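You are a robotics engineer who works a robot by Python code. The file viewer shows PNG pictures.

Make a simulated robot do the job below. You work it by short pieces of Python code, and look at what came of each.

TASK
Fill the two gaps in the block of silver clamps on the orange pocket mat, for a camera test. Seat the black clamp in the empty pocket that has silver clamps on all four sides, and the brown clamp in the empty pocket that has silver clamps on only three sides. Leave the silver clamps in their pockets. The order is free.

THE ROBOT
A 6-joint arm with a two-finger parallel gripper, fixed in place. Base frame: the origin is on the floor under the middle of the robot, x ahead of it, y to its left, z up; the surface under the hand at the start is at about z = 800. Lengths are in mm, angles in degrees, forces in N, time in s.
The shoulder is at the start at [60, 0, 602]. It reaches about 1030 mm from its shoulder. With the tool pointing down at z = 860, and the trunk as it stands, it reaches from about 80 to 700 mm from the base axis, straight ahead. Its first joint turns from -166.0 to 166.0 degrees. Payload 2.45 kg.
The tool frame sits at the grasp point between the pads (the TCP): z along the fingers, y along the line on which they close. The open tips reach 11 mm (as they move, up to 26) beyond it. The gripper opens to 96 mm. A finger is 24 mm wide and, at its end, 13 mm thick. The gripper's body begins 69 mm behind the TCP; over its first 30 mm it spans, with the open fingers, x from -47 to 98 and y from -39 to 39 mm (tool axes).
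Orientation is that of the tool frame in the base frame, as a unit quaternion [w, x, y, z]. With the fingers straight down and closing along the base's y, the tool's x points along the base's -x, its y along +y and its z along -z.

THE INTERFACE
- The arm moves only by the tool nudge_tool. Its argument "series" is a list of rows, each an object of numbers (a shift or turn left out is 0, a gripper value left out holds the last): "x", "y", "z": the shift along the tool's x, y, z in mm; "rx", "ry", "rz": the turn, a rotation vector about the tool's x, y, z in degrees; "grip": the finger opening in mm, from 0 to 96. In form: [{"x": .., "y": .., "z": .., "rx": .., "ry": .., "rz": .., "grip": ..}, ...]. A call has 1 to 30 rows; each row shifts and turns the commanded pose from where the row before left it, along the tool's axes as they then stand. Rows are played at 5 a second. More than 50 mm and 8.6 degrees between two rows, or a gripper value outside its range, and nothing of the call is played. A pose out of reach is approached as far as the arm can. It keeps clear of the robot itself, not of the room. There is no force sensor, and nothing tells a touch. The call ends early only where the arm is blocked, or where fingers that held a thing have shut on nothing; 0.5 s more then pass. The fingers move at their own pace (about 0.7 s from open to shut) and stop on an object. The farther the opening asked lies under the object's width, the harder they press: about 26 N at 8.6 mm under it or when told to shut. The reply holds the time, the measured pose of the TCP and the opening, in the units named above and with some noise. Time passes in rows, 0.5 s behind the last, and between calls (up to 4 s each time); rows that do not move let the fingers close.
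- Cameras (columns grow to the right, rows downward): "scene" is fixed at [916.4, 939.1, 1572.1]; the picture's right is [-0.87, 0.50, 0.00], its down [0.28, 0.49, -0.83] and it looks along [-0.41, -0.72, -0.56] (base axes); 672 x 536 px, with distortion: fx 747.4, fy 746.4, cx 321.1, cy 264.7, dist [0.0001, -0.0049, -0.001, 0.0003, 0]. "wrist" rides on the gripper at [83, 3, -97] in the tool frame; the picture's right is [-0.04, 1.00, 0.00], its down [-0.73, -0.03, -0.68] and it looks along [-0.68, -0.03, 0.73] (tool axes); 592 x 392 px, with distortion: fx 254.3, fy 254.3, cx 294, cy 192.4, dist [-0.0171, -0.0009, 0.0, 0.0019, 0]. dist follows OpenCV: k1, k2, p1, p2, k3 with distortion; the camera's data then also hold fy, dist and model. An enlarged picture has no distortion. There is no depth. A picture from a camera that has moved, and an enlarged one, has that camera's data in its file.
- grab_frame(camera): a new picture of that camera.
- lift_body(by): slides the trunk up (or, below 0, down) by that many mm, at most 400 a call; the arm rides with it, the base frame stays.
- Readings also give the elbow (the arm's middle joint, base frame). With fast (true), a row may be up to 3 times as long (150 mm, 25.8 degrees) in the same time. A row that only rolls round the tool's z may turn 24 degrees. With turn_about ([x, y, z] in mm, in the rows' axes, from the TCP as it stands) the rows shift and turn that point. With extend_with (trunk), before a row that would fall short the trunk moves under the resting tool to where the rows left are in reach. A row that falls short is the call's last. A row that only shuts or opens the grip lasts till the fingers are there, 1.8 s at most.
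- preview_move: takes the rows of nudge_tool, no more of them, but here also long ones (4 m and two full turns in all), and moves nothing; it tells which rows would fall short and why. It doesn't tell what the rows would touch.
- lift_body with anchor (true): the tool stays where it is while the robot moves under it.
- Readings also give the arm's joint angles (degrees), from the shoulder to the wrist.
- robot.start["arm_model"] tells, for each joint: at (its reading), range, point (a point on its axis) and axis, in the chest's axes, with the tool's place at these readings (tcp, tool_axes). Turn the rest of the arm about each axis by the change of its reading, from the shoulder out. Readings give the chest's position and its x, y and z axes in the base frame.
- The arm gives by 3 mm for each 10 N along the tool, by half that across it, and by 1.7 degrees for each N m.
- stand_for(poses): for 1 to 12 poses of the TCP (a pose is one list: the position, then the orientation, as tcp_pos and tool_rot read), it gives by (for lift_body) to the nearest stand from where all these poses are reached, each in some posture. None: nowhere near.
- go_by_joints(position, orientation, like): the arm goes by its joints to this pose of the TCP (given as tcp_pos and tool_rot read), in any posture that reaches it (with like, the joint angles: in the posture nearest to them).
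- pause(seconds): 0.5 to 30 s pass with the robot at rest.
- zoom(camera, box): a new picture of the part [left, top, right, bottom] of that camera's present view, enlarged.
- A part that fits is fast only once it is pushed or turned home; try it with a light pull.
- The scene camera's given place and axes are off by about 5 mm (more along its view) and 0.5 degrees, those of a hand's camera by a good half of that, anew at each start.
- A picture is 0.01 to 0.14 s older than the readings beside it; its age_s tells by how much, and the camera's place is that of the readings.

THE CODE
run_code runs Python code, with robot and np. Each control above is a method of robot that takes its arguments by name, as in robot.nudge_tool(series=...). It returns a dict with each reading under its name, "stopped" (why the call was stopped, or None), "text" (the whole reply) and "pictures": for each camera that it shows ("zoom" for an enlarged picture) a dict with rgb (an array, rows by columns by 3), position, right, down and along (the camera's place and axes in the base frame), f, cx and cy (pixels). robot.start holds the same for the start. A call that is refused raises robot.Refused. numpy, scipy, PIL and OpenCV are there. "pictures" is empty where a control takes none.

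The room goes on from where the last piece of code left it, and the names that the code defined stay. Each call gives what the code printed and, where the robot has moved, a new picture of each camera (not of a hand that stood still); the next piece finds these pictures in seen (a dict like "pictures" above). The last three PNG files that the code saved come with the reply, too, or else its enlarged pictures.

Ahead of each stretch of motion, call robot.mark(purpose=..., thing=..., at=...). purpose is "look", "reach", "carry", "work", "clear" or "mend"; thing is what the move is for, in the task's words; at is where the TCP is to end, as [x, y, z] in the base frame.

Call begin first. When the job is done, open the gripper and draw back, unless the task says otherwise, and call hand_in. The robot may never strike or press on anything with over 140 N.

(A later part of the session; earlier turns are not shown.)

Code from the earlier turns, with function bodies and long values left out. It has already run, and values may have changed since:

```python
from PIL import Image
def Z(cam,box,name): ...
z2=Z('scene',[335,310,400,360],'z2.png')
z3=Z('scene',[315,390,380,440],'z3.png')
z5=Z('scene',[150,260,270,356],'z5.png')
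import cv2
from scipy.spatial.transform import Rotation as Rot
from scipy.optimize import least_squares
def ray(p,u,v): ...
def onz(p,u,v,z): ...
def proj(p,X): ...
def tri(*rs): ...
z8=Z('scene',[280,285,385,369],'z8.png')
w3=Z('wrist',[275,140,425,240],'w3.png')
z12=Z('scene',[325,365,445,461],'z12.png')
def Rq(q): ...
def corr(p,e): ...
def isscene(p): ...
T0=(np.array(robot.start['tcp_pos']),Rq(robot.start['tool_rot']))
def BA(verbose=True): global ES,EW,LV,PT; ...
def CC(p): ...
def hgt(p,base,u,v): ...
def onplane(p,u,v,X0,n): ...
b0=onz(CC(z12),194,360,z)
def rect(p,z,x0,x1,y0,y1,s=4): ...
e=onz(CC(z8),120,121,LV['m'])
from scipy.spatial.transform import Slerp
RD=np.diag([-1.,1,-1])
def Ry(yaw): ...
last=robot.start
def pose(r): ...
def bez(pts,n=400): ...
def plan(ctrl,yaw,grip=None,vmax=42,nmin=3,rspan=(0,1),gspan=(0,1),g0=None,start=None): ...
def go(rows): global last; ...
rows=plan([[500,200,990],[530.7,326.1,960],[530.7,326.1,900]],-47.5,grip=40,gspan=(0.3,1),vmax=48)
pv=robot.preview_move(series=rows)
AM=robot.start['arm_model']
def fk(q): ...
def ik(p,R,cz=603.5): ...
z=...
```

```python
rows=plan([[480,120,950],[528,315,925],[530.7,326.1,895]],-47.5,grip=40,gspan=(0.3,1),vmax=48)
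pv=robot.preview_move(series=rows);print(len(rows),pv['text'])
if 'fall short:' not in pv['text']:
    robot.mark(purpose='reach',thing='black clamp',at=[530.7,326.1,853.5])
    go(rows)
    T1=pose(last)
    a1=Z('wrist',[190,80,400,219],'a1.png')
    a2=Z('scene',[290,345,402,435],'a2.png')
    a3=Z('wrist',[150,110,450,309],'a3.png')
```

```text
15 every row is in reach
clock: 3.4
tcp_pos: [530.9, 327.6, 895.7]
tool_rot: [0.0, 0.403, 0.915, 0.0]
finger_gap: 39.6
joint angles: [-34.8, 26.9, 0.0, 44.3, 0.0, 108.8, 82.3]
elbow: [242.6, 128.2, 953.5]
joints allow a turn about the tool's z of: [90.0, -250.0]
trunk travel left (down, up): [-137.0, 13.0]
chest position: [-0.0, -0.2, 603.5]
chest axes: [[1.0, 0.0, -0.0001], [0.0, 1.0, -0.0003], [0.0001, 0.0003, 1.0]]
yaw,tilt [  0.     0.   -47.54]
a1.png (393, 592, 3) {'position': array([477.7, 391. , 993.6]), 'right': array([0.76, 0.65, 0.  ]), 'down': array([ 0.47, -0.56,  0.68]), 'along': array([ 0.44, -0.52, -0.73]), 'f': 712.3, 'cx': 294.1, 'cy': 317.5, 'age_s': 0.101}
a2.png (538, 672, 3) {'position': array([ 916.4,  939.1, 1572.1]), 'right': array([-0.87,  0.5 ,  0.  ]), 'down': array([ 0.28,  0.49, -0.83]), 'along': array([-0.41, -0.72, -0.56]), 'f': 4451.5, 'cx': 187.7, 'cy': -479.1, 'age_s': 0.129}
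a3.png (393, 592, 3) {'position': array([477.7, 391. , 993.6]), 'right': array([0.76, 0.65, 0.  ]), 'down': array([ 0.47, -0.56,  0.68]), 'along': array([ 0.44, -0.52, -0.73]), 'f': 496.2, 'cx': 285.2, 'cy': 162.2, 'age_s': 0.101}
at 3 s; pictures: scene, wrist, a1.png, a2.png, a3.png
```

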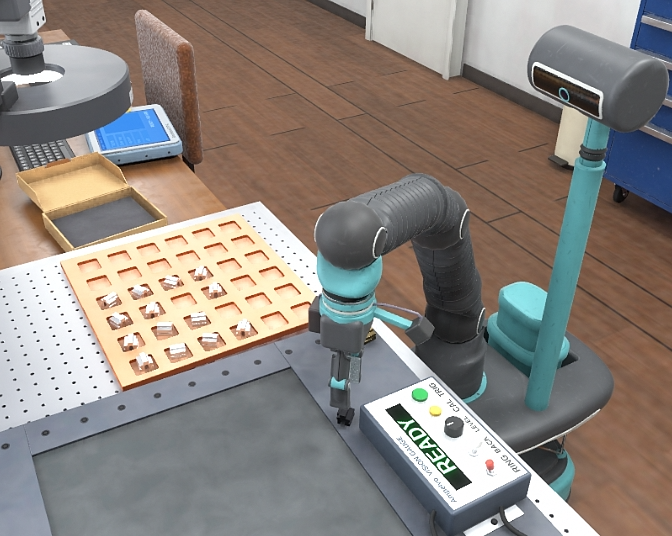

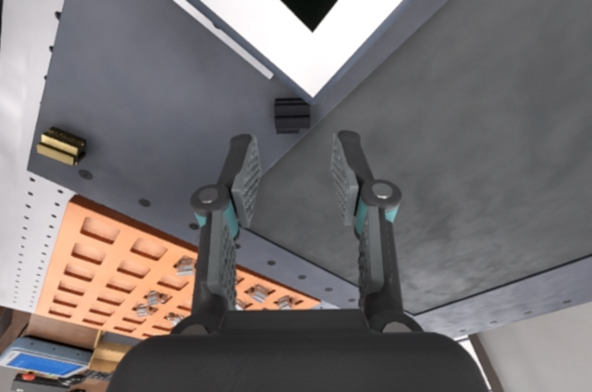

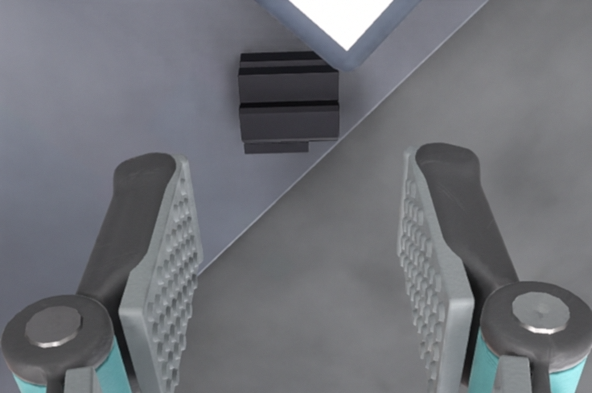

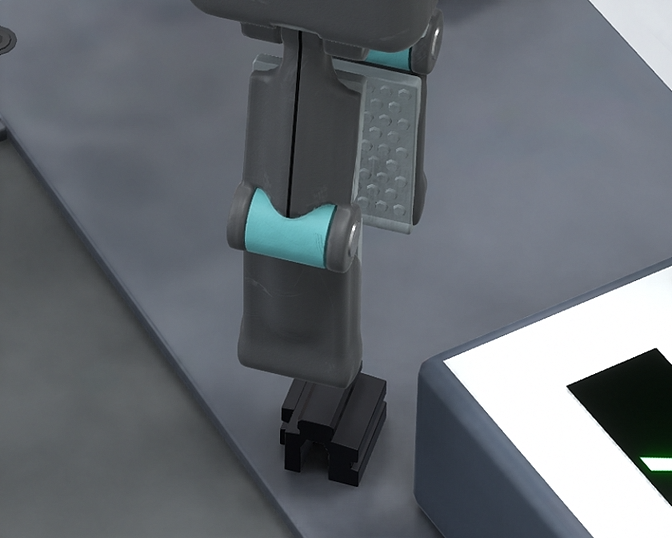

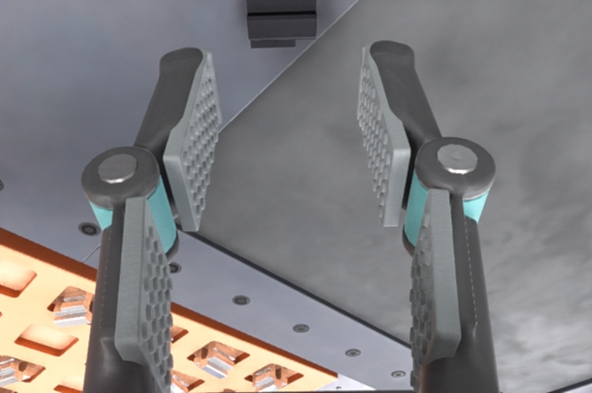

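```python
r=robot.grab_frame(camera='wrist');print(r['text'])
def tool(T,X): return T[1].T@(X-T[0])
for p,uv,xx in [(a1,(54,326),13.08),(a1,(541,312),13.08),(a1,(187,160),12),(a1,(203,256),-12),(a1,(405,151),12),(a1,(398,248),-12)]:
    print(uv,tool(T1,onplane(p,*uv,T1[0]+T1[1][:,0]*xx,T1[1][:,0])))
print('tri pin',[ (tool(T1,tri(ray(CC(a1),*a),ray(CC(a2),*b))[0]),tri(ray(CC(a1),*a),ray(CC(a2),*b))[1]) for a,b in [((541,312),(353,239)),((54,326),(436,42)),((187,160),(410,233))]])
print('ridge',[tri(ray(CC(a1),*a),ray(CC(z3),*b)) for a,b in [((339,138),(259,272)),((339,108),(311,283)),((242,141),(306,152)),((239,111),(358,163)),((238,76),(407,204)),((241,53),(407,268)),((309,151),(226,251)),((245,153),(262,169))]])
print('boxcorner',tri(ray(CC(a1),347,51),ray(CC(z12),219,226)))
print([ (n,proj(CC(a3),PT[n])) for n in ('s3','s4','s5')])
a4=Z('wrist',[20,110,170,220],'a4.png')
a5=Z('wrist',[245,80,345,146],'a5.png')
print([ (n,proj(CC(a4),PT[n])) for n in ('s1','s2','A')])
```

```text
taken
(54, 326) [ 13.08 -32.17 -21.68]
(541, 312) [ 13.08  34.65 -21.54]
(187, 160) [ 12.   -18.79  23.34]
(203, 256) [-12.   -18.99  25.26]
(405, 151) [12.   21.48 23.99]
(398, 248) [-12.    21.91  26.02]
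tri pin [(array([ 13.32,  34.41, -22.04]), [np.float64(0.17387113253446126), np.float64(0.17387113253449604)]), (array([ 12.95, -32.25, -21.63]), [np.float64(0.06375280725971239), np.float64(0.06375280725963103)]), (array([ 11.94, -18.8 ,  23.79]), [np.float64(0.1861624618838843), np.float64(0.18616246188378904)])]
ridge [(array([541.87, 332.02, 836.8 ]), [np.float64(0.08624433725629174), np.float64(0.08624433725608018)]), (array([536.9 , 337.3 , 836.73]), [np.float64(0.20428051209322476), np.float64(0.2042805120932556)]), (array([525.11, 316.23, 836.45]), [np.float64(0.09234610089316282), np.float64(0.09234610089330848)]), (array([520.07, 321.58, 836.35]), [np.float64(0.35150114388199066), np.float64(0.35150114388204384)]), (array([515.75, 326.54, 831.41]), [np.float64(0.060533924997255475), np.float64(0.06053392499729851)]), (array([515.54, 326.89, 819.71]), [np.float64(0.009131521678309029), np.float64(0.009131521678409272)]), (array([540.94, 322.4 , 831.47]), [np.float64(0.10935296253559128), np.float64(0.10935296253538934)]), (array([529.16, 311.75, 831.48]), [np.float64(0.055383877773244654), np.float64(0.05538387777340777)])]
boxcorner (array([519.84, 355.88, 865.13]), [np.float64(0.02397229773084218), np.float64(0.023972297730871332)])
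[('s3', array([[ 88.38, 227.69]])), ('s4', array([[170.25, 265.89]])), ('s5', array([[238.92, 298.27]]))]
a4.png (393, 592, 3) {'position': array([477.7, 391. , 993.6]), 'right': array([0.76, 0.65, 0.  ]), 'down': array([ 0.47, -0.56,  0.68]), 'along': array([ 0.44, -0.52, -0.73]), 'f': 882.2, 'cx': 1003.0, 'cy': 294.1, 'age_s': 0.101}
a5.png (393, 592, 3) {'position': array([477.7, 391. , 993.6]), 'right': array([0.76, 0.65, 0.  ]), 'down': array([ 0.47, -0.56,  0.68]), 'along': array([ 0.44, -0.52, -0.73]), 'f': 1499.0, 'cx': 290.8, 'cy': 665.8, 'age_s': 0.101}
[('s1', array([[267.12, 229.73]])), ('s2', array([[479.48, 329.07]])), ('A', array([[202.83, 324.61]]))]
at 3 s; pictures: a4.png, a5.png
```

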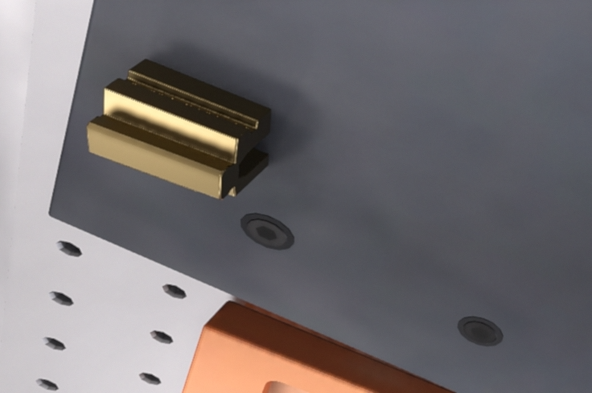

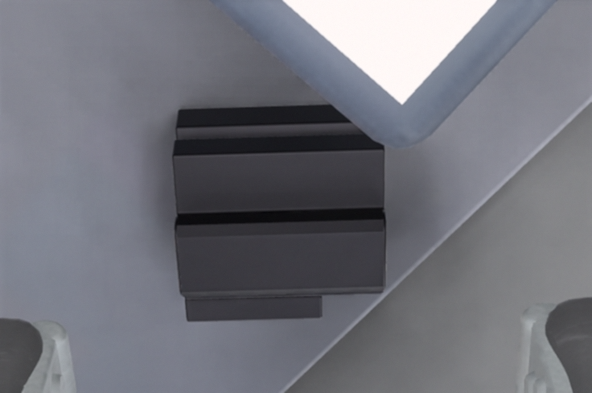

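```python
robot.mark(purpose='reach',thing='black clamp',at=[530.7,326.5,853.5])
rows=plan([[530.7,326.5,853.5]],-47.5,vmax=16)+[{'grip':13.0}]
go(rows);T2=pose(last)
b1=Z('wrist',[220,100,370,200],'b1.png')
b2=Z('scene',[290,360,402,450],'b2.png')
```

```text
clock: 5.3
tcp_pos: [530.8, 323.0, 853.3]
tool_rot: [0.0, 0.403, 0.915, 0.001]
finger_gap: 23.1
joint angles: [-34.4, 23.0, 0.0, 57.3, 0.1, 99.6, 81.9]
elbow: [221.7, 111.5, 971.5]
joints allow a turn about the tool's z of: [90.0, -250.0]
trunk travel left (down, up): [-137.0, 13.0]
chest position: [-0.0, -0.2, 603.6]
chest axes: [[1.0, 0.0, 0.0], [0.0, 1.0, -0.0002], [0.0, 0.0002, 1.0]]
yaw,tilt [  0.12   0.   -47.54]
b1.png (393, 592, 3) {'position': array([478.2, 384.8, 950. ]), 'right': array([0.76, 0.65, 0.  ]), 'down': array([ 0.47, -0.56,  0.68]), 'along': array([ 0.44, -0.52, -0.73]), 'f': 993.7, 'cx': 292.7, 'cy': 362.7, 'age_s': 0.102}
b2.png (538, 672, 3) {'position': array([ 916.4,  939.1, 1572.1]), 'right': array([-0.87,  0.5 ,  0.  ]), 'down': array([ 0.28,  0.49, -0.83]), 'along': array([-0.41, -0.72, -0.56]), 'f': 4455.6, 'cx': 187.6, 'cy': -569.3, 'age_s': 0.097}
at 5 s; pictures: scene, wrist, b1.png, b2.png
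```

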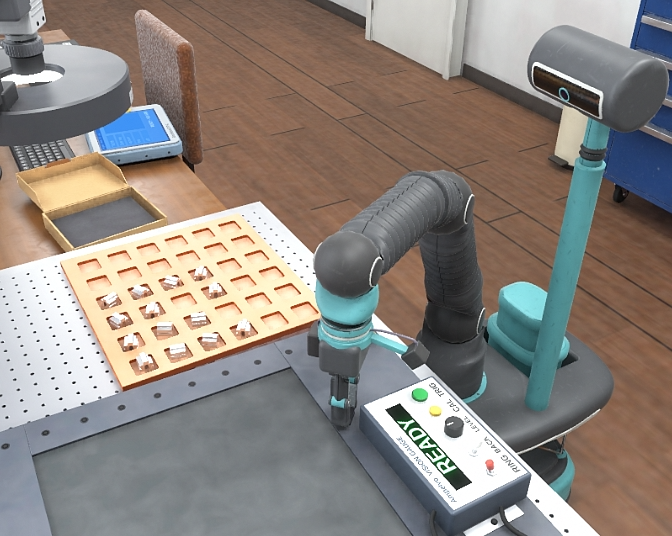

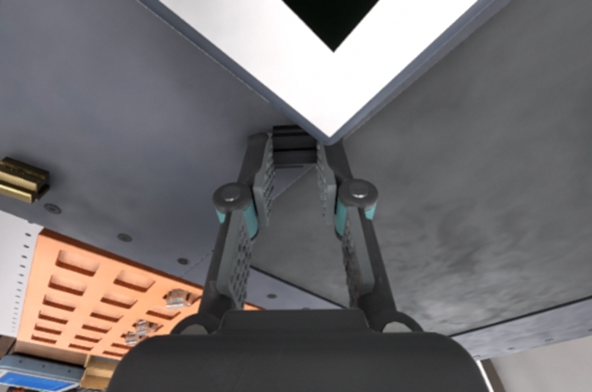

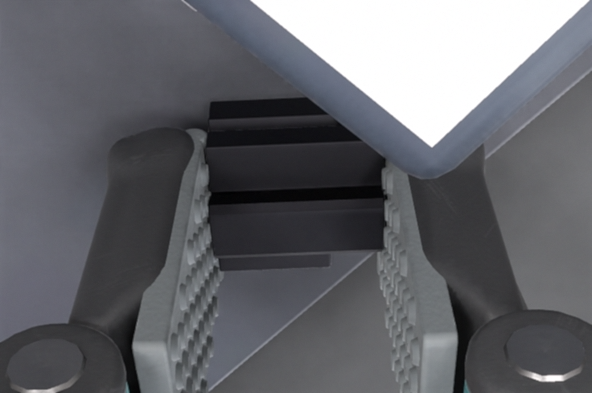

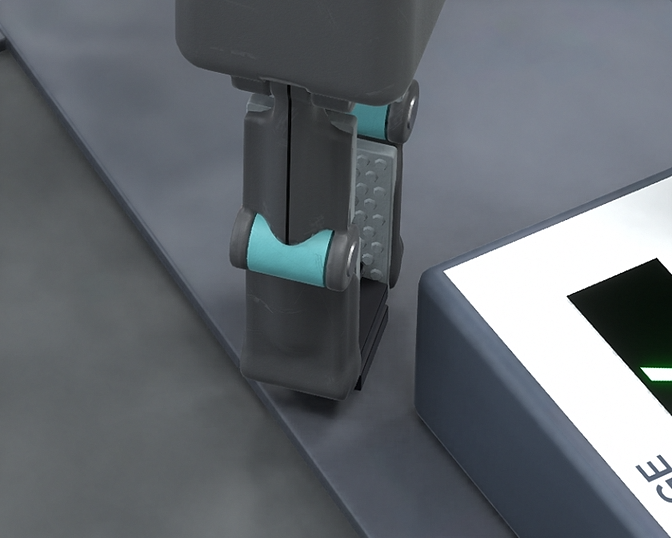

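```python
w0=robot.start['pictures']['wrist']
def camR(p):
    R=np.stack([p['right'],p['down'],p['along']],1);U,_,Vt=np.linalg.svd(R);return U@Vt
RC=T0[1].T@camR(w0);PC=T0[1].T@(w0['position']-T0[0])
def Tof(p):
    R=camR(p)@RC.T;return p['position']-R@PC,R
for p in (a1,a3,a4,a5,b1,seen['wrist'],robot.grab_frame(camera='wrist')['pictures']['wrist']):
    T=Tof(p);print(T[0],np.degrees(Rot.from_matrix(T[1]@RD.T).as_rotvec()))
T2=Tof(b1)
for uv,z in [((209,102),819.6),((206,147),831.4),((211,216),836.6),((383,209),836.6),((214,254),836.6),((384,248),836.6),((219,271),831.4),((330,266),831.4)]:
    X=onz(CC(b1),*uv,z);print(uv,X,tool(T2,X))
print('pins',[(tool(T2,tri(ray(CC(b1),*a),ray(CC(b2),*b))[0]),tri(ray(CC(b1),*a),ray(CC(b2),*b))[1]) for a,b in [((546,351),(352,262)),((45,366),(412,109))]])
```

```text
[531.39 328.91 896.79] [ -0.01  -0.15 -47.34]
[531.39 328.91 896.79] [ -0.01  -0.15 -47.34]
[531.39 328.91 896.79] [ -0.01  -0.15 -47.34]
[531.39 328.91 896.79] [ -0.01  -0.15 -47.34]
[531.95 322.67 853.25] [  0.03  -0.21 -47.4 ]
[531.95 322.67 853.25] [  0.03  -0.21 -47.4 ]
[531.95 322.67 853.25] [  0.03  -0.21 -47.4 ]
(209, 102) [515.14 323.63 819.6 ] [ 12.2  -11.78  33.59]
(206, 147) [515.41 323.79 831.4 ] [ 12.09 -11.45  21.79]
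(211, 216) [520.48 318.66 836.6 ] [  4.86 -11.18  16.61]
(383, 209) [536.95 334.02 836.6 ] [ 5.03 11.34 16.65]
(214, 254) [524.53 313.97 836.6 ] [ -1.33 -11.38  16.63]
(384, 248) [541.42 329.57 836.6 ] [-1.28 11.61 16.67]
(219, 271) [529.06 308.72 831.4 ] [ -8.24 -11.61  21.85]
(330, 266) [540.66 319.71 831.4 ] [-8.01  4.37 21.88]
pins [(array([ 14.09,  24.72, -20.33]), [np.float64(0.8197115833795958), np.float64(0.8197115833797766)]), (array([ 14.55, -23.93, -21.83]), [np.float64(0.11604190446248151), np.float64(0.11604190446244347)])]
at 5 s; pictures: none, as the robot has not moved
```

```python
def trace(rows,start=None):
    p,R=start or pose(last);out=[]
    for r in rows:
        p=p+R@[r.get(k,0) for k in 'xyz'];R=R@Rot.from_rotvec(np.radians([r.get(k,0) for k in('rx','ry','rz')])).as_matrix()
        out.append(np.r_[p,np.degrees(Rot.from_matrix(R@RD.T).as_rotvec())[2]])
    return np.array(out)
rows=plan([[531,323,925],[545,270,900],[620,-30,895],[622.3,-49,905],[622.3,-49,857]],-90,vmax=42,rspan=(0.15,0.85))
print(trace(rows))
pv=robot.preview_move(series=rows);print(len(rows),pv['text'])
if 'fall short:' not in pv['text']:
    robot.mark(purpose='carry',thing='black clamp',at=[622.6,-49,838.7])
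    go(rows);T3=pose(last)
    c1=Z('wrist',[220,85,370,185],'c1.png')
    c2=Z('scene',[125,240,237,330],'c2.png')
```

```text
[[530.83 322.92 857.42 -47.54]
 [531.29 321.32 869.49 -47.54]
 [533.99 311.   885.76 -47.54]
 [540.07 287.26 895.77 -47.54]
 [547.97 256.04 900.03 -51.92]
 [557.   220.1  901.52 -57.16]
 [566.75 181.05 901.55 -62.85]
 [576.83 140.43 900.74 -68.77]
 [586.84  99.81 899.37 -74.69]
 [596.4   60.76 897.52 -80.38]
 [605.12  24.79 895.02 -85.62]
 [612.64  -6.62 891.36 -90.  ]
 [618.54 -31.83 885.14 -90.  ]
 [621.82 -46.53 873.   -90.  ]
 [622.29 -48.92 861.12 -90.  ]
 [622.3  -49.   857.   -90.  ]]
16 every row is in reach
clock: 8.9
tcp_pos: [621.5, -48.3, 856.6]
tool_rot: [-0.001, 0.707, 0.707, 0.0]
finger_gap: 23.1
joint angles: [5.0, 21.8, 0.0, 58.5, 0.1, 99.8, 85.0]
elbow: [252.0, -18.3, 977.9]
joints allow a turn about the tool's z of: [80.0, -250.0]
trunk travel left (down, up): [-137.0, 13.0]
chest position: [0.1, -0.3, 603.5]
chest axes: [[1.0, 0.0, -0.0001], [0.0, 1.0, -0.0001], [0.0001, 0.0001, 1.0]]
yaw,tilt [ -0.     0.13 -90.  ]
c1.png (393, 592, 3) {'position': array([625. ,  33.1, 952.9]), 'right': array([ 1.  , -0.04, -0.  ]), 'down': array([-0.03, -0.74,  0.68]), 'along': array([-0.03, -0.68, -0.74]), 'f': 992.0, 'cx': 292.8, 'cy': 421.4, 'age_s': 0.103}
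c2.png (538, 672, 3) {'position': array([ 916.4,  939.1, 1572.1]), 'right': array([-0.87,  0.5 ,  0.  ]), 'down': array([ 0.28,  0.49, -0.83]), 'along': array([-0.41, -0.72, -0.56]), 'f': 4455.6, 'cx': 1171.4, 'cy': 147.5, 'age_s': 0.097}
at 9 s; pictures: scene, wrist, c1.png, c2.png
```

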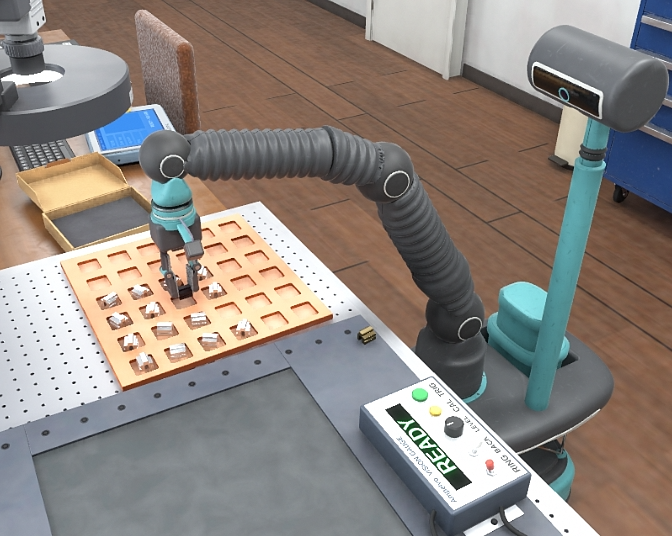

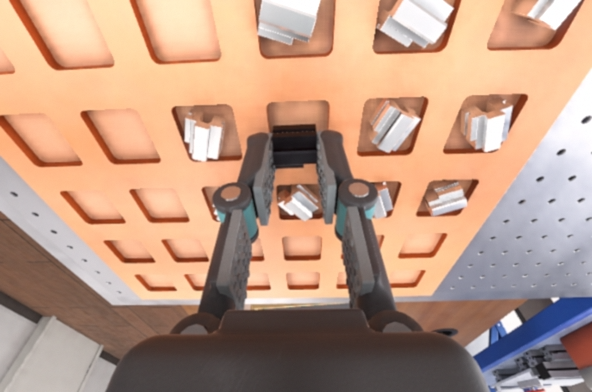

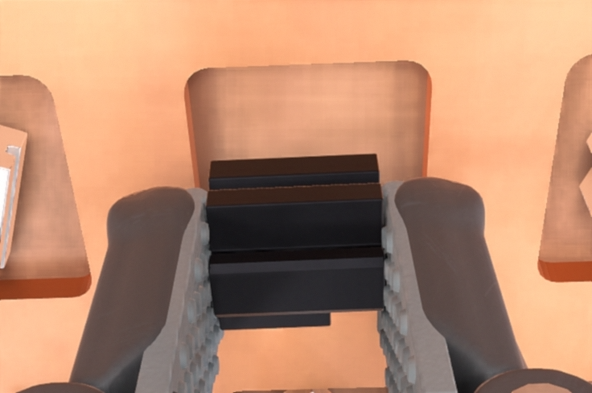

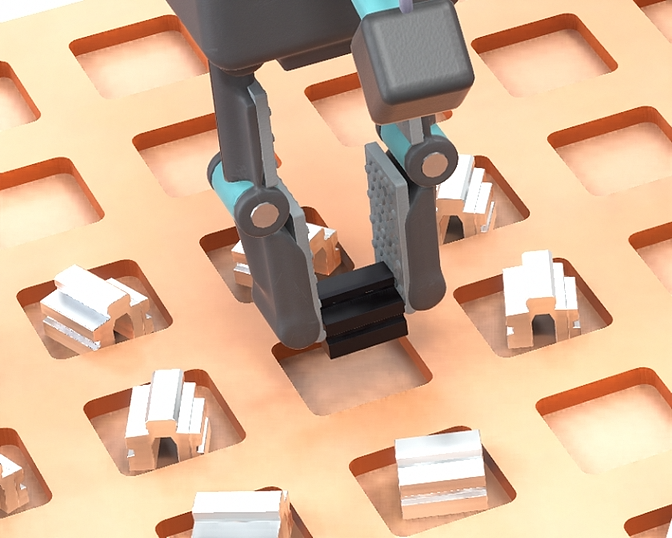

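```python
T3=Tof(c1);print(T3[0])
for a,b in [((210,162),(408,335)),((377,154),(331,358))]:
    X,e=tri(ray(CC(c1),*a),ray(CC(c2),*b));print('base corner',X,e,tool(T3,X))
for a,b in [((231,193.5),(434,165)),((358.5,189),(264,214.5))]:
    X,e=tri(ray(CC(seen['wrist']),*a),ray(CC(c2),*b));print('pin',X,e,tool(T3,X))
for z in (810.6,811.6):
    print([onz(CC(c1),*q,z) for q in [(300,64),(187,120),(430,110),(30,298),(580,281),(78,200),(551,180)]])
e=onz(CC(c1),30,298,LV['m']);print('depth',onplane(c1,30,278,e,np.array([0,1,0]))-e)
print('clamp base centre',T3[0]+T3[1]@[1.9,0,33.6])
```

```text
[622.26 -48.55 855.76]
base corner [609.81 -35.14 823.97] [np.float64(0.9423929019689432), np.float64(0.9423929019688394)] [ 13.38 -12.36  31.84]
base corner [632.72 -33.84 825.51] [np.float64(0.8206530093516172), np.float64(0.8206530093514789)] [14.64 10.55 30.26]
pin [596.9  -35.18 876.8 ] [np.float64(1.0540102774060072), np.float64(1.0540102774060447)] [ 13.46 -25.39 -20.96]
pin [645.62 -32.16 879.35] [np.float64(0.08204169507442305), np.float64(0.08204169507448593)] [ 16.39  23.34 -23.61]
[array([623.31, -27.94, 810.6 ]), array([606.41, -35.74, 810.6 ]), array([642.06, -35.51, 810.6 ]), array([576.29, -66.68, 810.6 ]), array([668.68, -66.61, 810.6 ]), array([587.89, -48.36, 810.6 ]), array([661.27, -47.61, 810.6 ])]
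[array([623.32, -27.51, 811.6 ]), array([606.54, -35.25, 811.6 ]), array([641.93, -35.03, 811.6 ]), array([576.65, -65.97, 811.6 ]), array([668.37, -65.91, 811.6 ]), array([588.16, -47.79, 811.6 ]), array([661.01, -47.04, 811.6 ])]
depth [-1.18  0.   -5.96]
clamp base centre [622.19 -46.6  822.17]
at 9 s; pictures: none, as the robot has not moved
```

```python
robot.mark(purpose='carry',thing='black clamp',at=[623.2,-48.6,838.2])
go(plan([[623.2,-48.6,848],[623.2,-48.6,838.2]],-90,vmax=8))
d1=Z('wrist',[220,100,370,200],'d1.png')
d2=Z('scene',[125,245,237,335],'d2.png')
```

```text
clock: 9.9
tcp_pos: [623.1, -49.6, 838.1]
tool_rot: [-0.001, 0.707, 0.707, 0.001]
finger_gap: 23.1
joint angles: [5.0, 21.2, 0.0, 62.1, 0.1, 96.6, 85.0]
elbow: [245.4, -16.3, 976.7]
joints allow a turn about the tool's z of: [80.0, -250.0]
trunk travel left (down, up): [-137.0, 13.0]
chest position: [-0.0, -0.3, 603.6]
chest axes: [[1.0, 0.0, 0.0], [0.0, 1.0, 0.0], [0.0, 0.0, 1.0]]
yaw,tilt [  0.13   0.13 -90.  ]
d1.png (393, 592, 3) {'position': array([626.7,  32.9, 934.8]), 'right': array([ 1.  , -0.04, -0.  ]), 'down': array([-0.03, -0.74,  0.68]), 'along': array([-0.03, -0.68, -0.74]), 'f': 993.7, 'cx': 292.7, 'cy': 362.7, 'age_s': 0.099}
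d2.png (538, 672, 3) {'position': array([ 916.4,  939.1, 1572.1]), 'right': array([-0.87,  0.5 ,  0.  ]), 'down': array([ 0.28,  0.49, -0.83]), 'along': array([-0.41, -0.72, -0.56]), 'f': 4455.6, 'cx': 1171.4, 'cy': 117.3, 'age_s': 0.126}
at 10 s; pictures: scene, wrist, d1.png, d2.png
```

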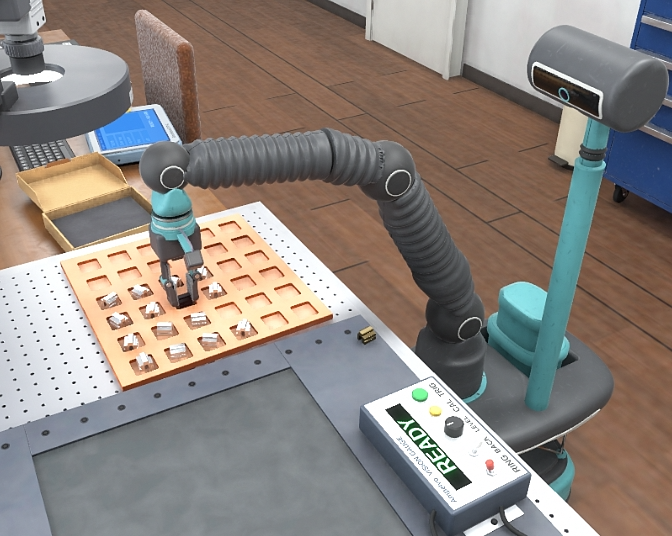

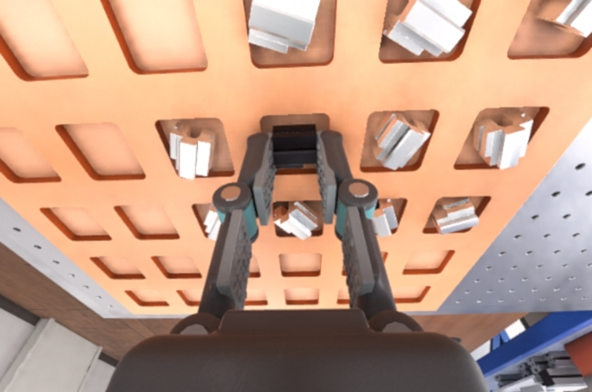

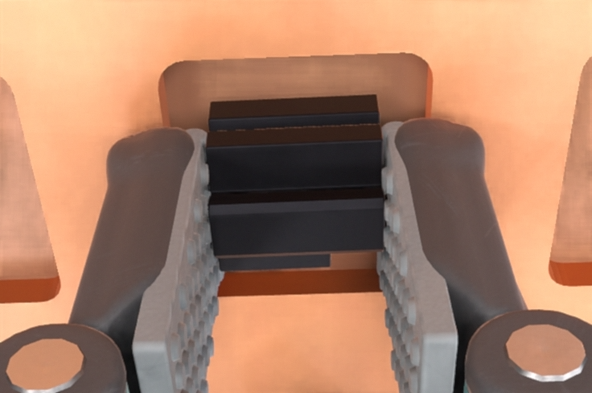

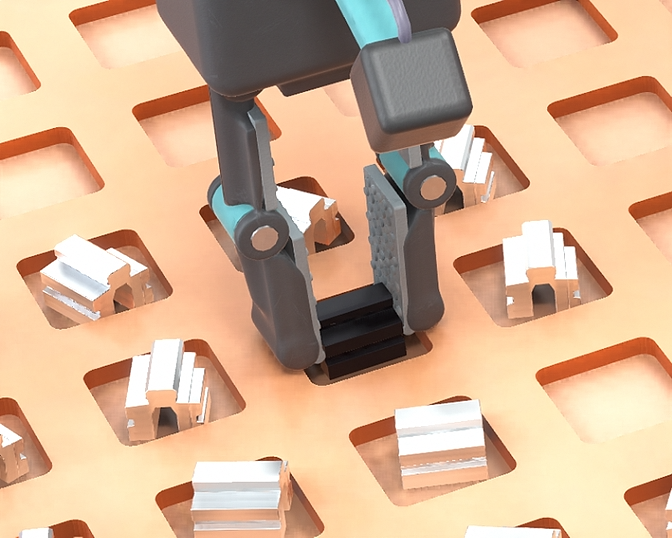

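```python
T4=Tof(d1);print(T4[0],T4[0]+T4[1]@[12.2,0,33.6])
print([onz(CC(d1),*q,810.6) for q in [(295,57),(300,294),(160,105),(433,95)]])
print([onz(CC(d2),*q,804.8) for q in [(330,379),(406,356)]])
print([onz(CC(d1),*q,804.8) for q in [(377,95),(210,102)]])
print('brown',[tri(ray(CC(a4),*a),ray(CC(z2),*b)) for a,b in [((271,108),(307,368)),((146,59),(422,309)),((105,86),(424,250)),((238,139),(306,308))]])
```

```text
[624.26 -48.86 837.74] [624.22 -36.63 804.15]
[array([624.69, -27.39, 810.6 ]), array([624.08, -66.06, 810.6 ]), array([606.66, -33.44, 810.6 ]), array([642.55, -33.33, 810.6 ])]
[array([632.96, -37.84, 804.8 ]), array([610.46, -37.39, 804.8 ])]
[array([635.65, -36.13, 804.8 ]), array([612.64, -36.34, 804.8 ])]
brown [(array([423.76, 208.01, 820.08]), [np.float64(0.019626721835710577), np.float64(0.019626721835814098)]), (array([401.82, 205.49, 820.89]), [np.float64(0.1774946682185848), np.float64(0.17749466821864568)]), (array([401.16, 204.29, 831.12]), [np.float64(0.1357898169033243), np.float64(0.13578981690343975)]), (array([423.77, 207.05, 831.05]), [np.float64(0.06161336802427299), np.float64(0.06161336802434063)])]
at 10 s; pictures: none, as the robot has not moved
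```

```python
robot.mark(purpose='clear',thing='black clamp',at=[623,-48,870])
go([{'grip':36.0}]+plan([[623.1,-49.6,862],[623,-48,870]],-90,vmax=17))
if not last['stopped']:
    rows=plan([[615,-35,900],[425,183,905],[414.2,195.8,878]],-82.2,vmax=46,grip=40,gspan=(0.3,1))
    print(trace(rows))
    robot.mark(purpose='reach',thing='brown clamp',at=[414.2,195.8,853.5])
    go(rows)
    e1=Z('wrist',[220,80,370,180],'e1.png')
    e2=Z('scene',[310,275,422,365],'e2.png')
    e3=Z('scene',[125,245,237,335],'e3.png')
```

```text
clock: 11.5
tcp_pos: [622.3, -45.6, 871.3]
tool_rot: [0.002, 0.707, 0.707, -0.003]
finger_gap: 36.2
joint angles: [4.5, 22.9, 0.0, 54.6, -0.4, 102.6, 85.3]
elbow: [256.9, -17.1, 970.7]
joints allow a turn about the tool's z of: [80.0, -250.0]
trunk travel left (down, up): [-137.0, 13.0]
chest position: [-0.0, -0.3, 603.5]
chest axes: [[1.0, 0.0, 0.0], [0.0, 1.0, -0.0001], [0.0, 0.0001, 1.0]]
yaw,tilt [ -0.38  -0.25 -90.  ]
[[619.99 -42.65 875.3  -89.87]
 [610.4  -31.17 881.54 -89.48]
 [593.98 -11.92 886.92 -88.86]
 [572.16  13.45 891.13 -88.05]
 [546.56  43.1  894.04 -87.11]
 [518.98  74.94 895.55 -86.1 ]
 [491.37 106.79 895.61 -85.09]
 [465.64 136.43 894.18 -84.15]
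 [443.62 161.81 891.28 -83.34]
 [426.9  181.08 887.   -82.72]
 [416.89 192.65 881.61 -82.33]
 [414.2  195.8  878.   -82.2 ]]
clock: 14.4
tcp_pos: [416.2, 195.3, 875.9]
tool_rot: [0.002, 0.656, 0.754, 0.003]
finger_gap: 39.7
joint angles: [-28.8, -1.9, 0.0, 86.2, -0.1, 95.3, 110.9]
elbow: [82.3, 11.0, 1017.9]
joints allow a turn about the tool's z of: [60.0, -280.0]
trunk travel left (down, up): [-137.0, 13.0]
chest position: [-0.0, -0.2, 603.5]
chest axes: [[1.0, 0.0, 0.0], [0.0, 1.0, -0.0002], [0.0, 0.0002, 1.0]]
yaw,tilt [  0.38  -0.25 -82.05]
e1.png (393, 592, 3) {'position': array([407.7, 276.4, 973.2]), 'right': array([1.  , 0.1 , 0.01]), 'down': array([ 0.07, -0.73,  0.68]), 'along': array([ 0.07, -0.67, -0.74]), 'f': 992.0, 'cx': 292.7, 'cy': 440.9, 'age_s': 0.112}
e2.png (538, 672, 3) {'position': array([ 916.4,  939.1, 1572.1]), 'right': array([-0.87,  0.5 ,  0.  ]), 'down': array([ 0.28,  0.49, -0.83]), 'along': array([-0.41, -0.72, -0.56]), 'f': 4455.6, 'cx': 68.4, 'cy': -61.3, 'age_s': 0.106}
e3.png (538, 672, 3) {'position': array([ 916.4,  939.1, 1572.1]), 'right': array([-0.87,  0.5 ,  0.  ]), 'down': array([ 0.28,  0.49, -0.83]), 'along': array([-0.41, -0.72, -0.56]), 'f': 4455.6, 'cx': 1171.4, 'cy': 117.3, 'age_s': 0.106}
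at 14 s; pictures: scene, wrist, e1.png, e2.png, e3.png
```

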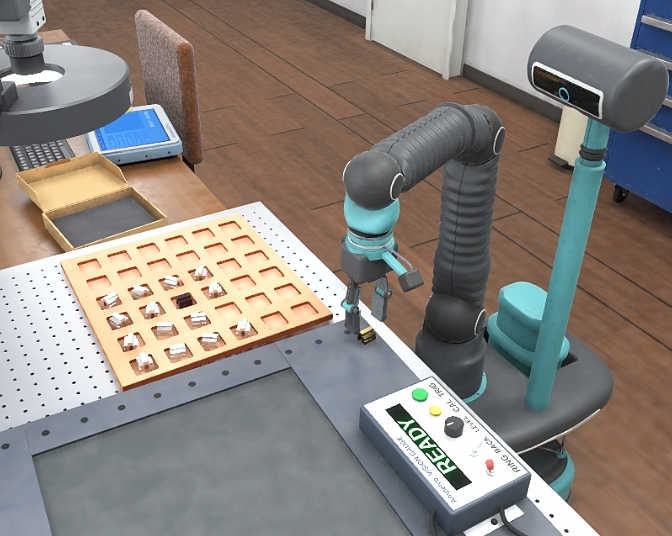

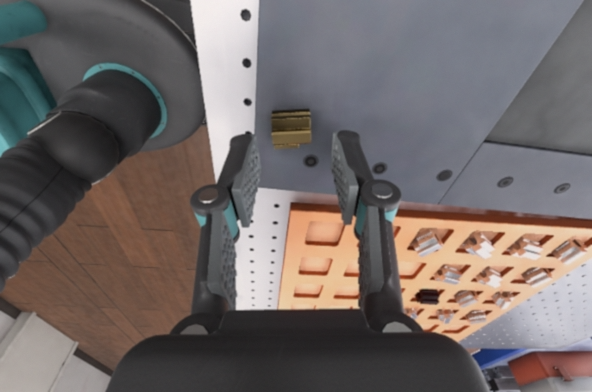

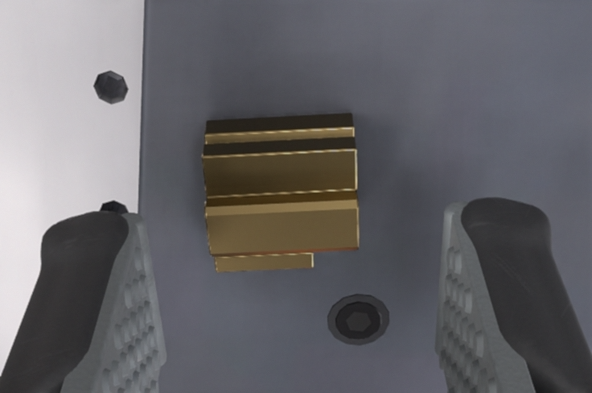

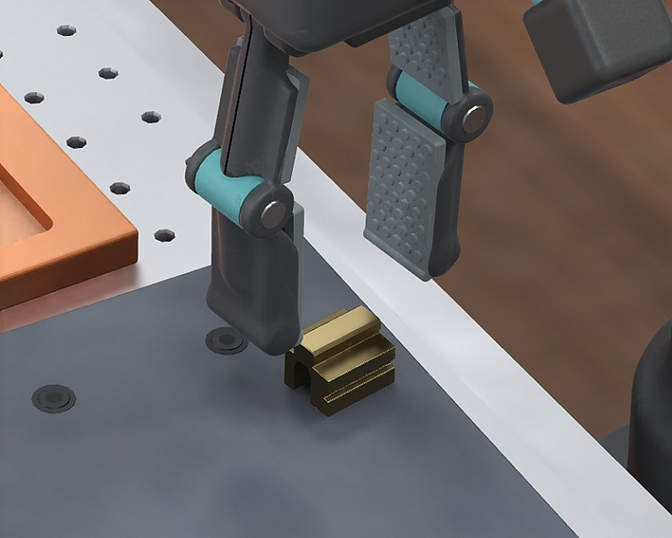

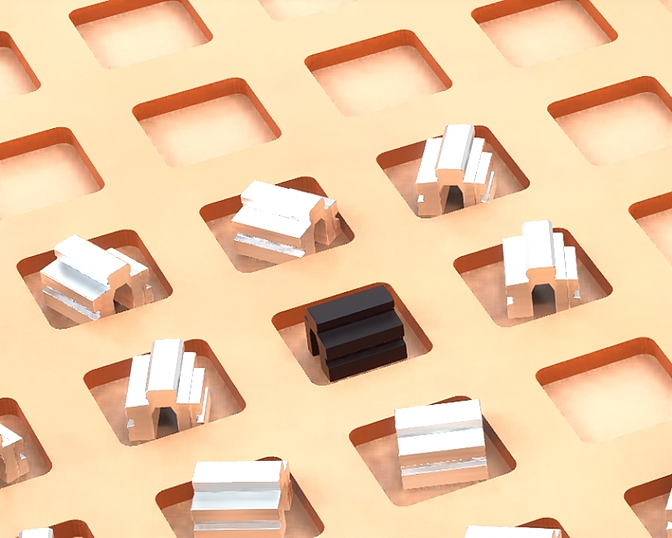

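```python
T5=Tof(e1);print(T5[0])
Q=np.array([onz(CC(e1),*q,836.6) for q in [(206,215),(358,208),(211,255),(359,247)]]);print(Q,Q.mean(0),Q.mean(0)-T5[0],tool(T5,Q.mean(0)))
d=Q[1]+Q[3]-Q[0]-Q[2];print(np.degrees(np.arctan2(d[1],d[0])))
print([tri(ray(CC(e1),*a),ray(CC(z2),*b)) for a,b in [((352,113),(307,368)),((207,121),(422,309)),((358.5,319.5),(131,237))]])
print('pins',[tri(ray(CC(seen['wrist']),*a),ray(CC(e2),*b)) for a,b in [((382.5,189.5),(273,215)),((208,195),(475,120))]])
```

```text
[416.88 195.11 876.15]
[[403.26 196.73 836.6 ]
 [425.69 200.06 836.6 ]
 [404.3  189.86 836.6 ]
 [426.8  193.44 836.6 ]] [415.02 195.02 836.6 ] [ -1.87  -0.09 -39.55] [ 0.15 -2.07 39.54]
8.745576855489798
[(array([424.25, 207.91, 820.63]), [np.float64(0.5326532594543166), np.float64(0.5326532594540588)]), (array([401.79, 204.4 , 820.29]), [np.float64(0.6859078064649472), np.float64(0.6859078064649153)]), (array([431.04, 169.03, 820.71]), [np.float64(0.34234226136727414), np.float64(0.3423422613672175)])]
pins [(array([446.98, 214.33, 898.76]), [np.float64(0.20491903326284194), np.float64(0.2049190332626733)]), (array([383.16, 207.32, 900.26]), [np.float64(0.47563415833058725), np.float64(0.4756341583305716)])]
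at 14 s; pictures: none, as the robot has not moved
```

```python
robot.mark(purpose='reach',thing='brown clamp',at=[414.1,195.5,853.3])
go(plan([[414.1,195.5,864],[414.1,195.5,853.3]],-81.8,vmax=12)+[{'grip':13.0}])
f1=Z('wrist',[220,100,370,200],'f1.png')
f2=Z('scene',[310,275,422,365],'f2.png')
```

```text
clock: 16.3
tcp_pos: [413.2, 195.0, 854.0]
tool_rot: [-0.001, 0.657, 0.754, -0.002]
finger_gap: 23.2
joint angles: [-28.9, -2.4, 0.0, 90.0, 0.2, 92.6, 111.0]
elbow: [80.7, 13.1, 1017.5]
joints allow a turn about the tool's z of: [60.0, -280.0]
trunk travel left (down, up): [-137.0, 13.0]
chest position: [-0.0, -0.2, 603.5]
chest axes: [[1.0, 0.0, 0.0], [0.0, 1.0, -0.0001], [0.0, 0.0001, 1.0]]
yaw,tilt [ -0.25   0.13 -82.13]
f1.png (393, 592, 3) {'position': array([406.6, 277.9, 950.3]), 'right': array([ 1.  ,  0.1 , -0.01]), 'down': array([ 0.08, -0.73,  0.68]), 'along': array([ 0.06, -0.68, -0.73]), 'f': 993.7, 'cx': 292.7, 'cy': 362.7, 'age_s': 0.12}
f2.png (538, 672, 3) {'position': array([ 916.4,  939.1, 1572.1]), 'right': array([-0.87,  0.5 ,  0.  ]), 'down': array([ 0.28,  0.49, -0.83]), 'along': array([-0.41, -0.72, -0.56]), 'f': 4455.6, 'cx': 68.4, 'cy': -61.3, 'age_s': 0.114}
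at 16 s; pictures: scene, wrist, f1.png, f2.png
```

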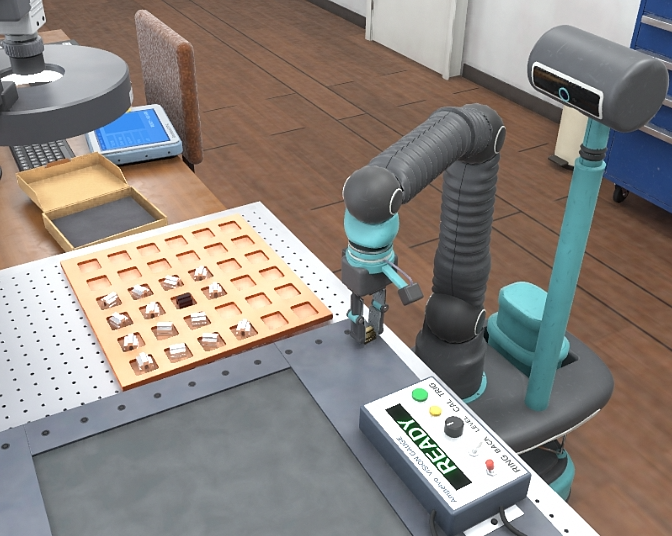

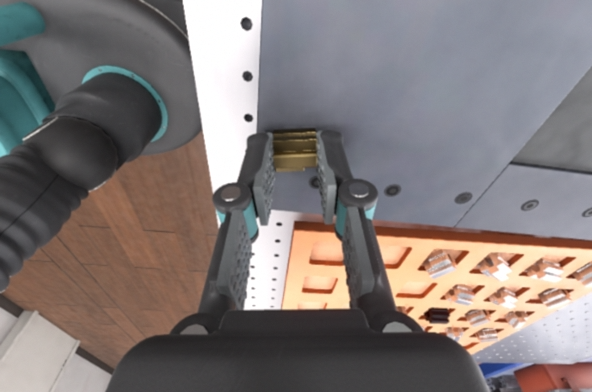

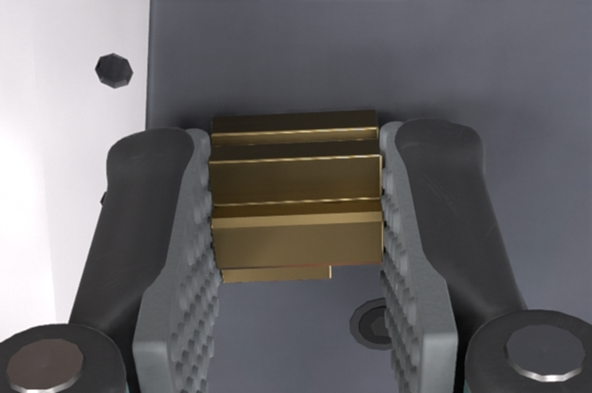

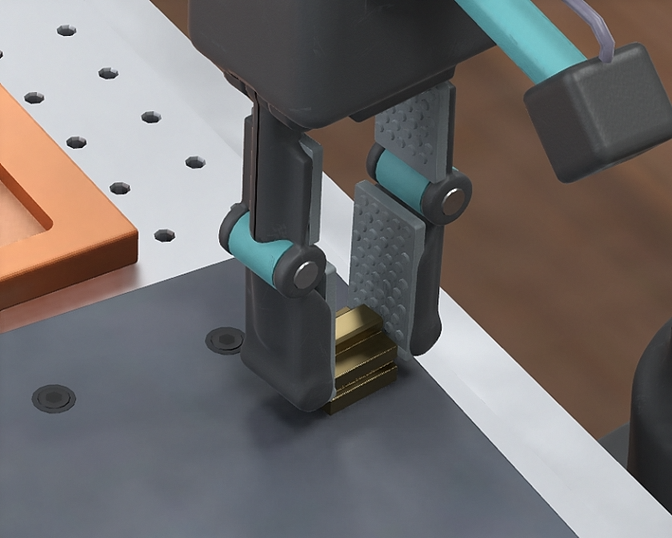

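```python
T6=Tof(f1);print([tool(T6,onz(CC(f1),*q,819.6)) for q in [(213,117),(376,110)]])
rows=plan([[413.2,195,905],[440,165,890],[560,25,890],[568,14.3,895],[568,14.3,856]],-90,vmax=38,rspan=(0.1,0.85))
print(trace(rows))
robot.mark(purpose='carry',thing='brown clamp',at=[568,14.3,838.5])
go(rows)
g1=Z('wrist',[220,85,370,185],'g1.png')
g2=Z('scene',[170,250,282,340],'g2.png')
```

```text
[array([  9.7 , -11.48,  33.91]), array([ 9.95, 11.39, 33.76])]
[[413.31 194.88 858.69 -82.13]
 [415.65 192.22 871.86 -82.13]
 [427.1  179.1  884.29 -82.62]
 [445.45 157.93 889.38 -83.71]
 [467.11 132.81 891.05 -84.97]
 [490.34 105.77 891.1  -86.33]
 [513.52  78.7  890.11 -87.69]
 [535.03  53.47 887.98 -88.95]
 [553.25  31.97 883.71 -90.  ]
 [565.45  17.42 873.67 -90.  ]
 [567.93  14.39 860.69 -90.  ]
 [568.    14.3  856.   -90.  ]]
clock: 19.1
tcp_pos: [571.3, 15.3, 855.8]
tool_rot: [0.0, 0.706, 0.709, 0.002]
finger_gap: 23.2
joint angles: [-1.6, 13.0, 0.0, 71.3, 0.1, 95.7, 91.5]
elbow: [189.2, 4.5, 997.2]
joints allow a turn about the tool's z of: [80.0, -260.0]
trunk travel left (down, up): [-137.0, 13.0]
chest position: [-0.0, -0.3, 603.5]
chest axes: [[1.0, 0.0, -0.0001], [0.0, 1.0, -0.0001], [0.0001, 0.0001, 1.0]]
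yaw,tilt [  0.25   0.   -89.76]
g1.png (393, 592, 3) {'position': array([573.2,  97. , 953.1]), 'right': array([ 1.  , -0.04,  0.  ]), 'down': array([-0.03, -0.74,  0.68]), 'along': array([-0.02, -0.68, -0.74]), 'f': 992.0, 'cx': 292.8, 'cy': 421.4, 'age_s': 0.124}
g2.png (538, 672, 3) {'position': array([ 916.4,  939.1, 1572.1]), 'right': array([-0.87,  0.5 ,  0.  ]), 'down': array([ 0.28,  0.49, -0.83]), 'along': array([-0.41, -0.72, -0.56]), 'f': 4455.6, 'cx': 902.9, 'cy': 87.7, 'age_s': 0.118}
at 19 s; pictures: scene, wrist, g1.png, g2.png
```

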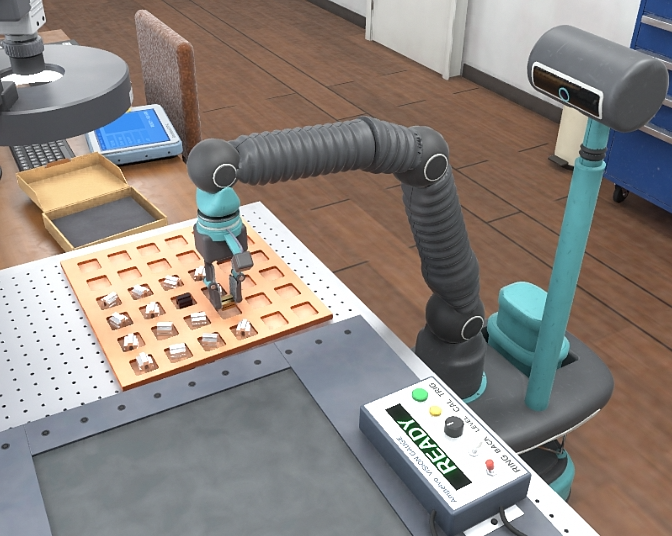

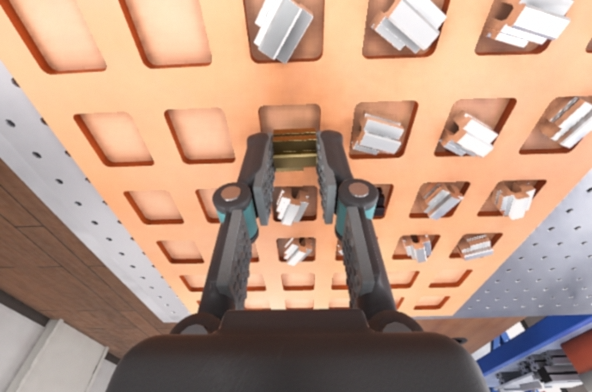

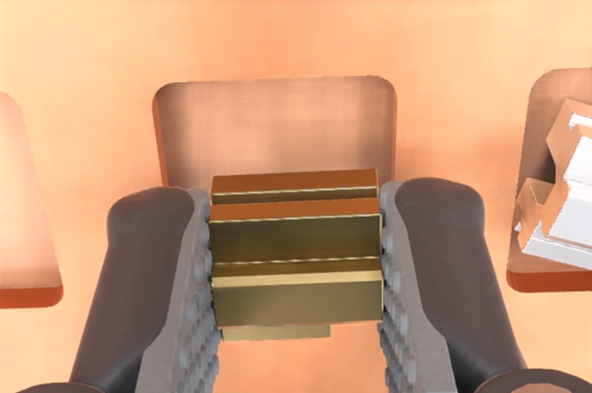

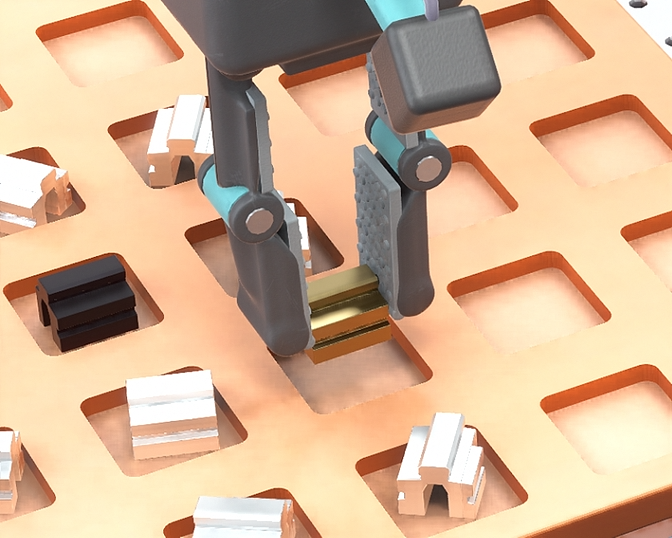

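```python
T7=Tof(g1);print(T7[0])
E=[onz(CC(g1),*q,810.6) for q in [(270,78),(156,130),(396,125),(25,307),(560,292)]];print(E)
pc=np.array([(E[1][0]+E[2][0])/2,(E[0][1]+(E[3][1]+E[4][1])/2)/2]);cb=T7[0]+T7[1]@[-0.4,0,33.8];print(pc,cb,pc-cb[:2])
dxy=(pc-cb[:2])*0.7
assert np.abs(dxy).max()<4
xy=np.array(last['tcp_pos'][:2])+dxy
robot.mark(purpose='carry',thing='brown clamp',at=[float(xy[0]),float(xy[1]),838.3])
go(plan([[*xy,847],[*xy,838.3]],None,vmax=8))
h1=Z('wrist',[220,100,370,200],'h1.png')
h2=Z('scene',[170,250,282,340],'h2.png')
```

```text
[571.11  15.23 856.04]
[array([567.9,  33.8, 810.6]), array([550.57,  26.43, 810.6 ]), array([586.17,  25.96, 810.6 ]), array([524.06,  -5.03, 810.6 ]), array([614.9 ,  -5.18, 810.6 ])]
[568.37  14.35] [571.16  14.85 822.24] [-2.79 -0.51]
clock: 20.1
tcp_pos: [566.6, 15.5, 837.8]
tool_rot: [0.001, 0.706, 0.709, 0.002]
finger_gap: 23.2
joint angles: [-1.7, 12.0, 0.0, 75.0, 0.1, 92.9, 91.5]
elbow: [185.2, 2.3, 999.5]
joints allow a turn about the tool's z of: [80.0, -260.0]
trunk travel left (down, up): [-137.0, 13.0]
chest position: [0.1, -0.3, 603.6]
chest axes: [[1.0, 0.0, -0.0001], [0.0, 1.0, -0.0001], [0.0001, 0.0001, 1.0]]
yaw,tilt [  0.25  -0.13 -89.76]
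h1.png (393, 592, 3) {'position': array([571.3,  97.6, 935.4]), 'right': array([ 1.  , -0.04,  0.  ]), 'down': array([-0.03, -0.74,  0.68]), 'along': array([-0.02, -0.68, -0.74]), 'f': 993.7, 'cx': 292.7, 'cy': 362.7, 'age_s': 0.102}
h2.png (538, 672, 3) {'position': array([ 916.4,  939.1, 1572.1]), 'right': array([-0.87,  0.5 ,  0.  ]), 'down': array([ 0.28,  0.49, -0.83]), 'along': array([-0.41, -0.72, -0.56]), 'f': 4455.6, 'cx': 902.9, 'cy': 87.7, 'age_s': 0.097}
at 20 s; pictures: scene, wrist, h1.png, h2.png
```

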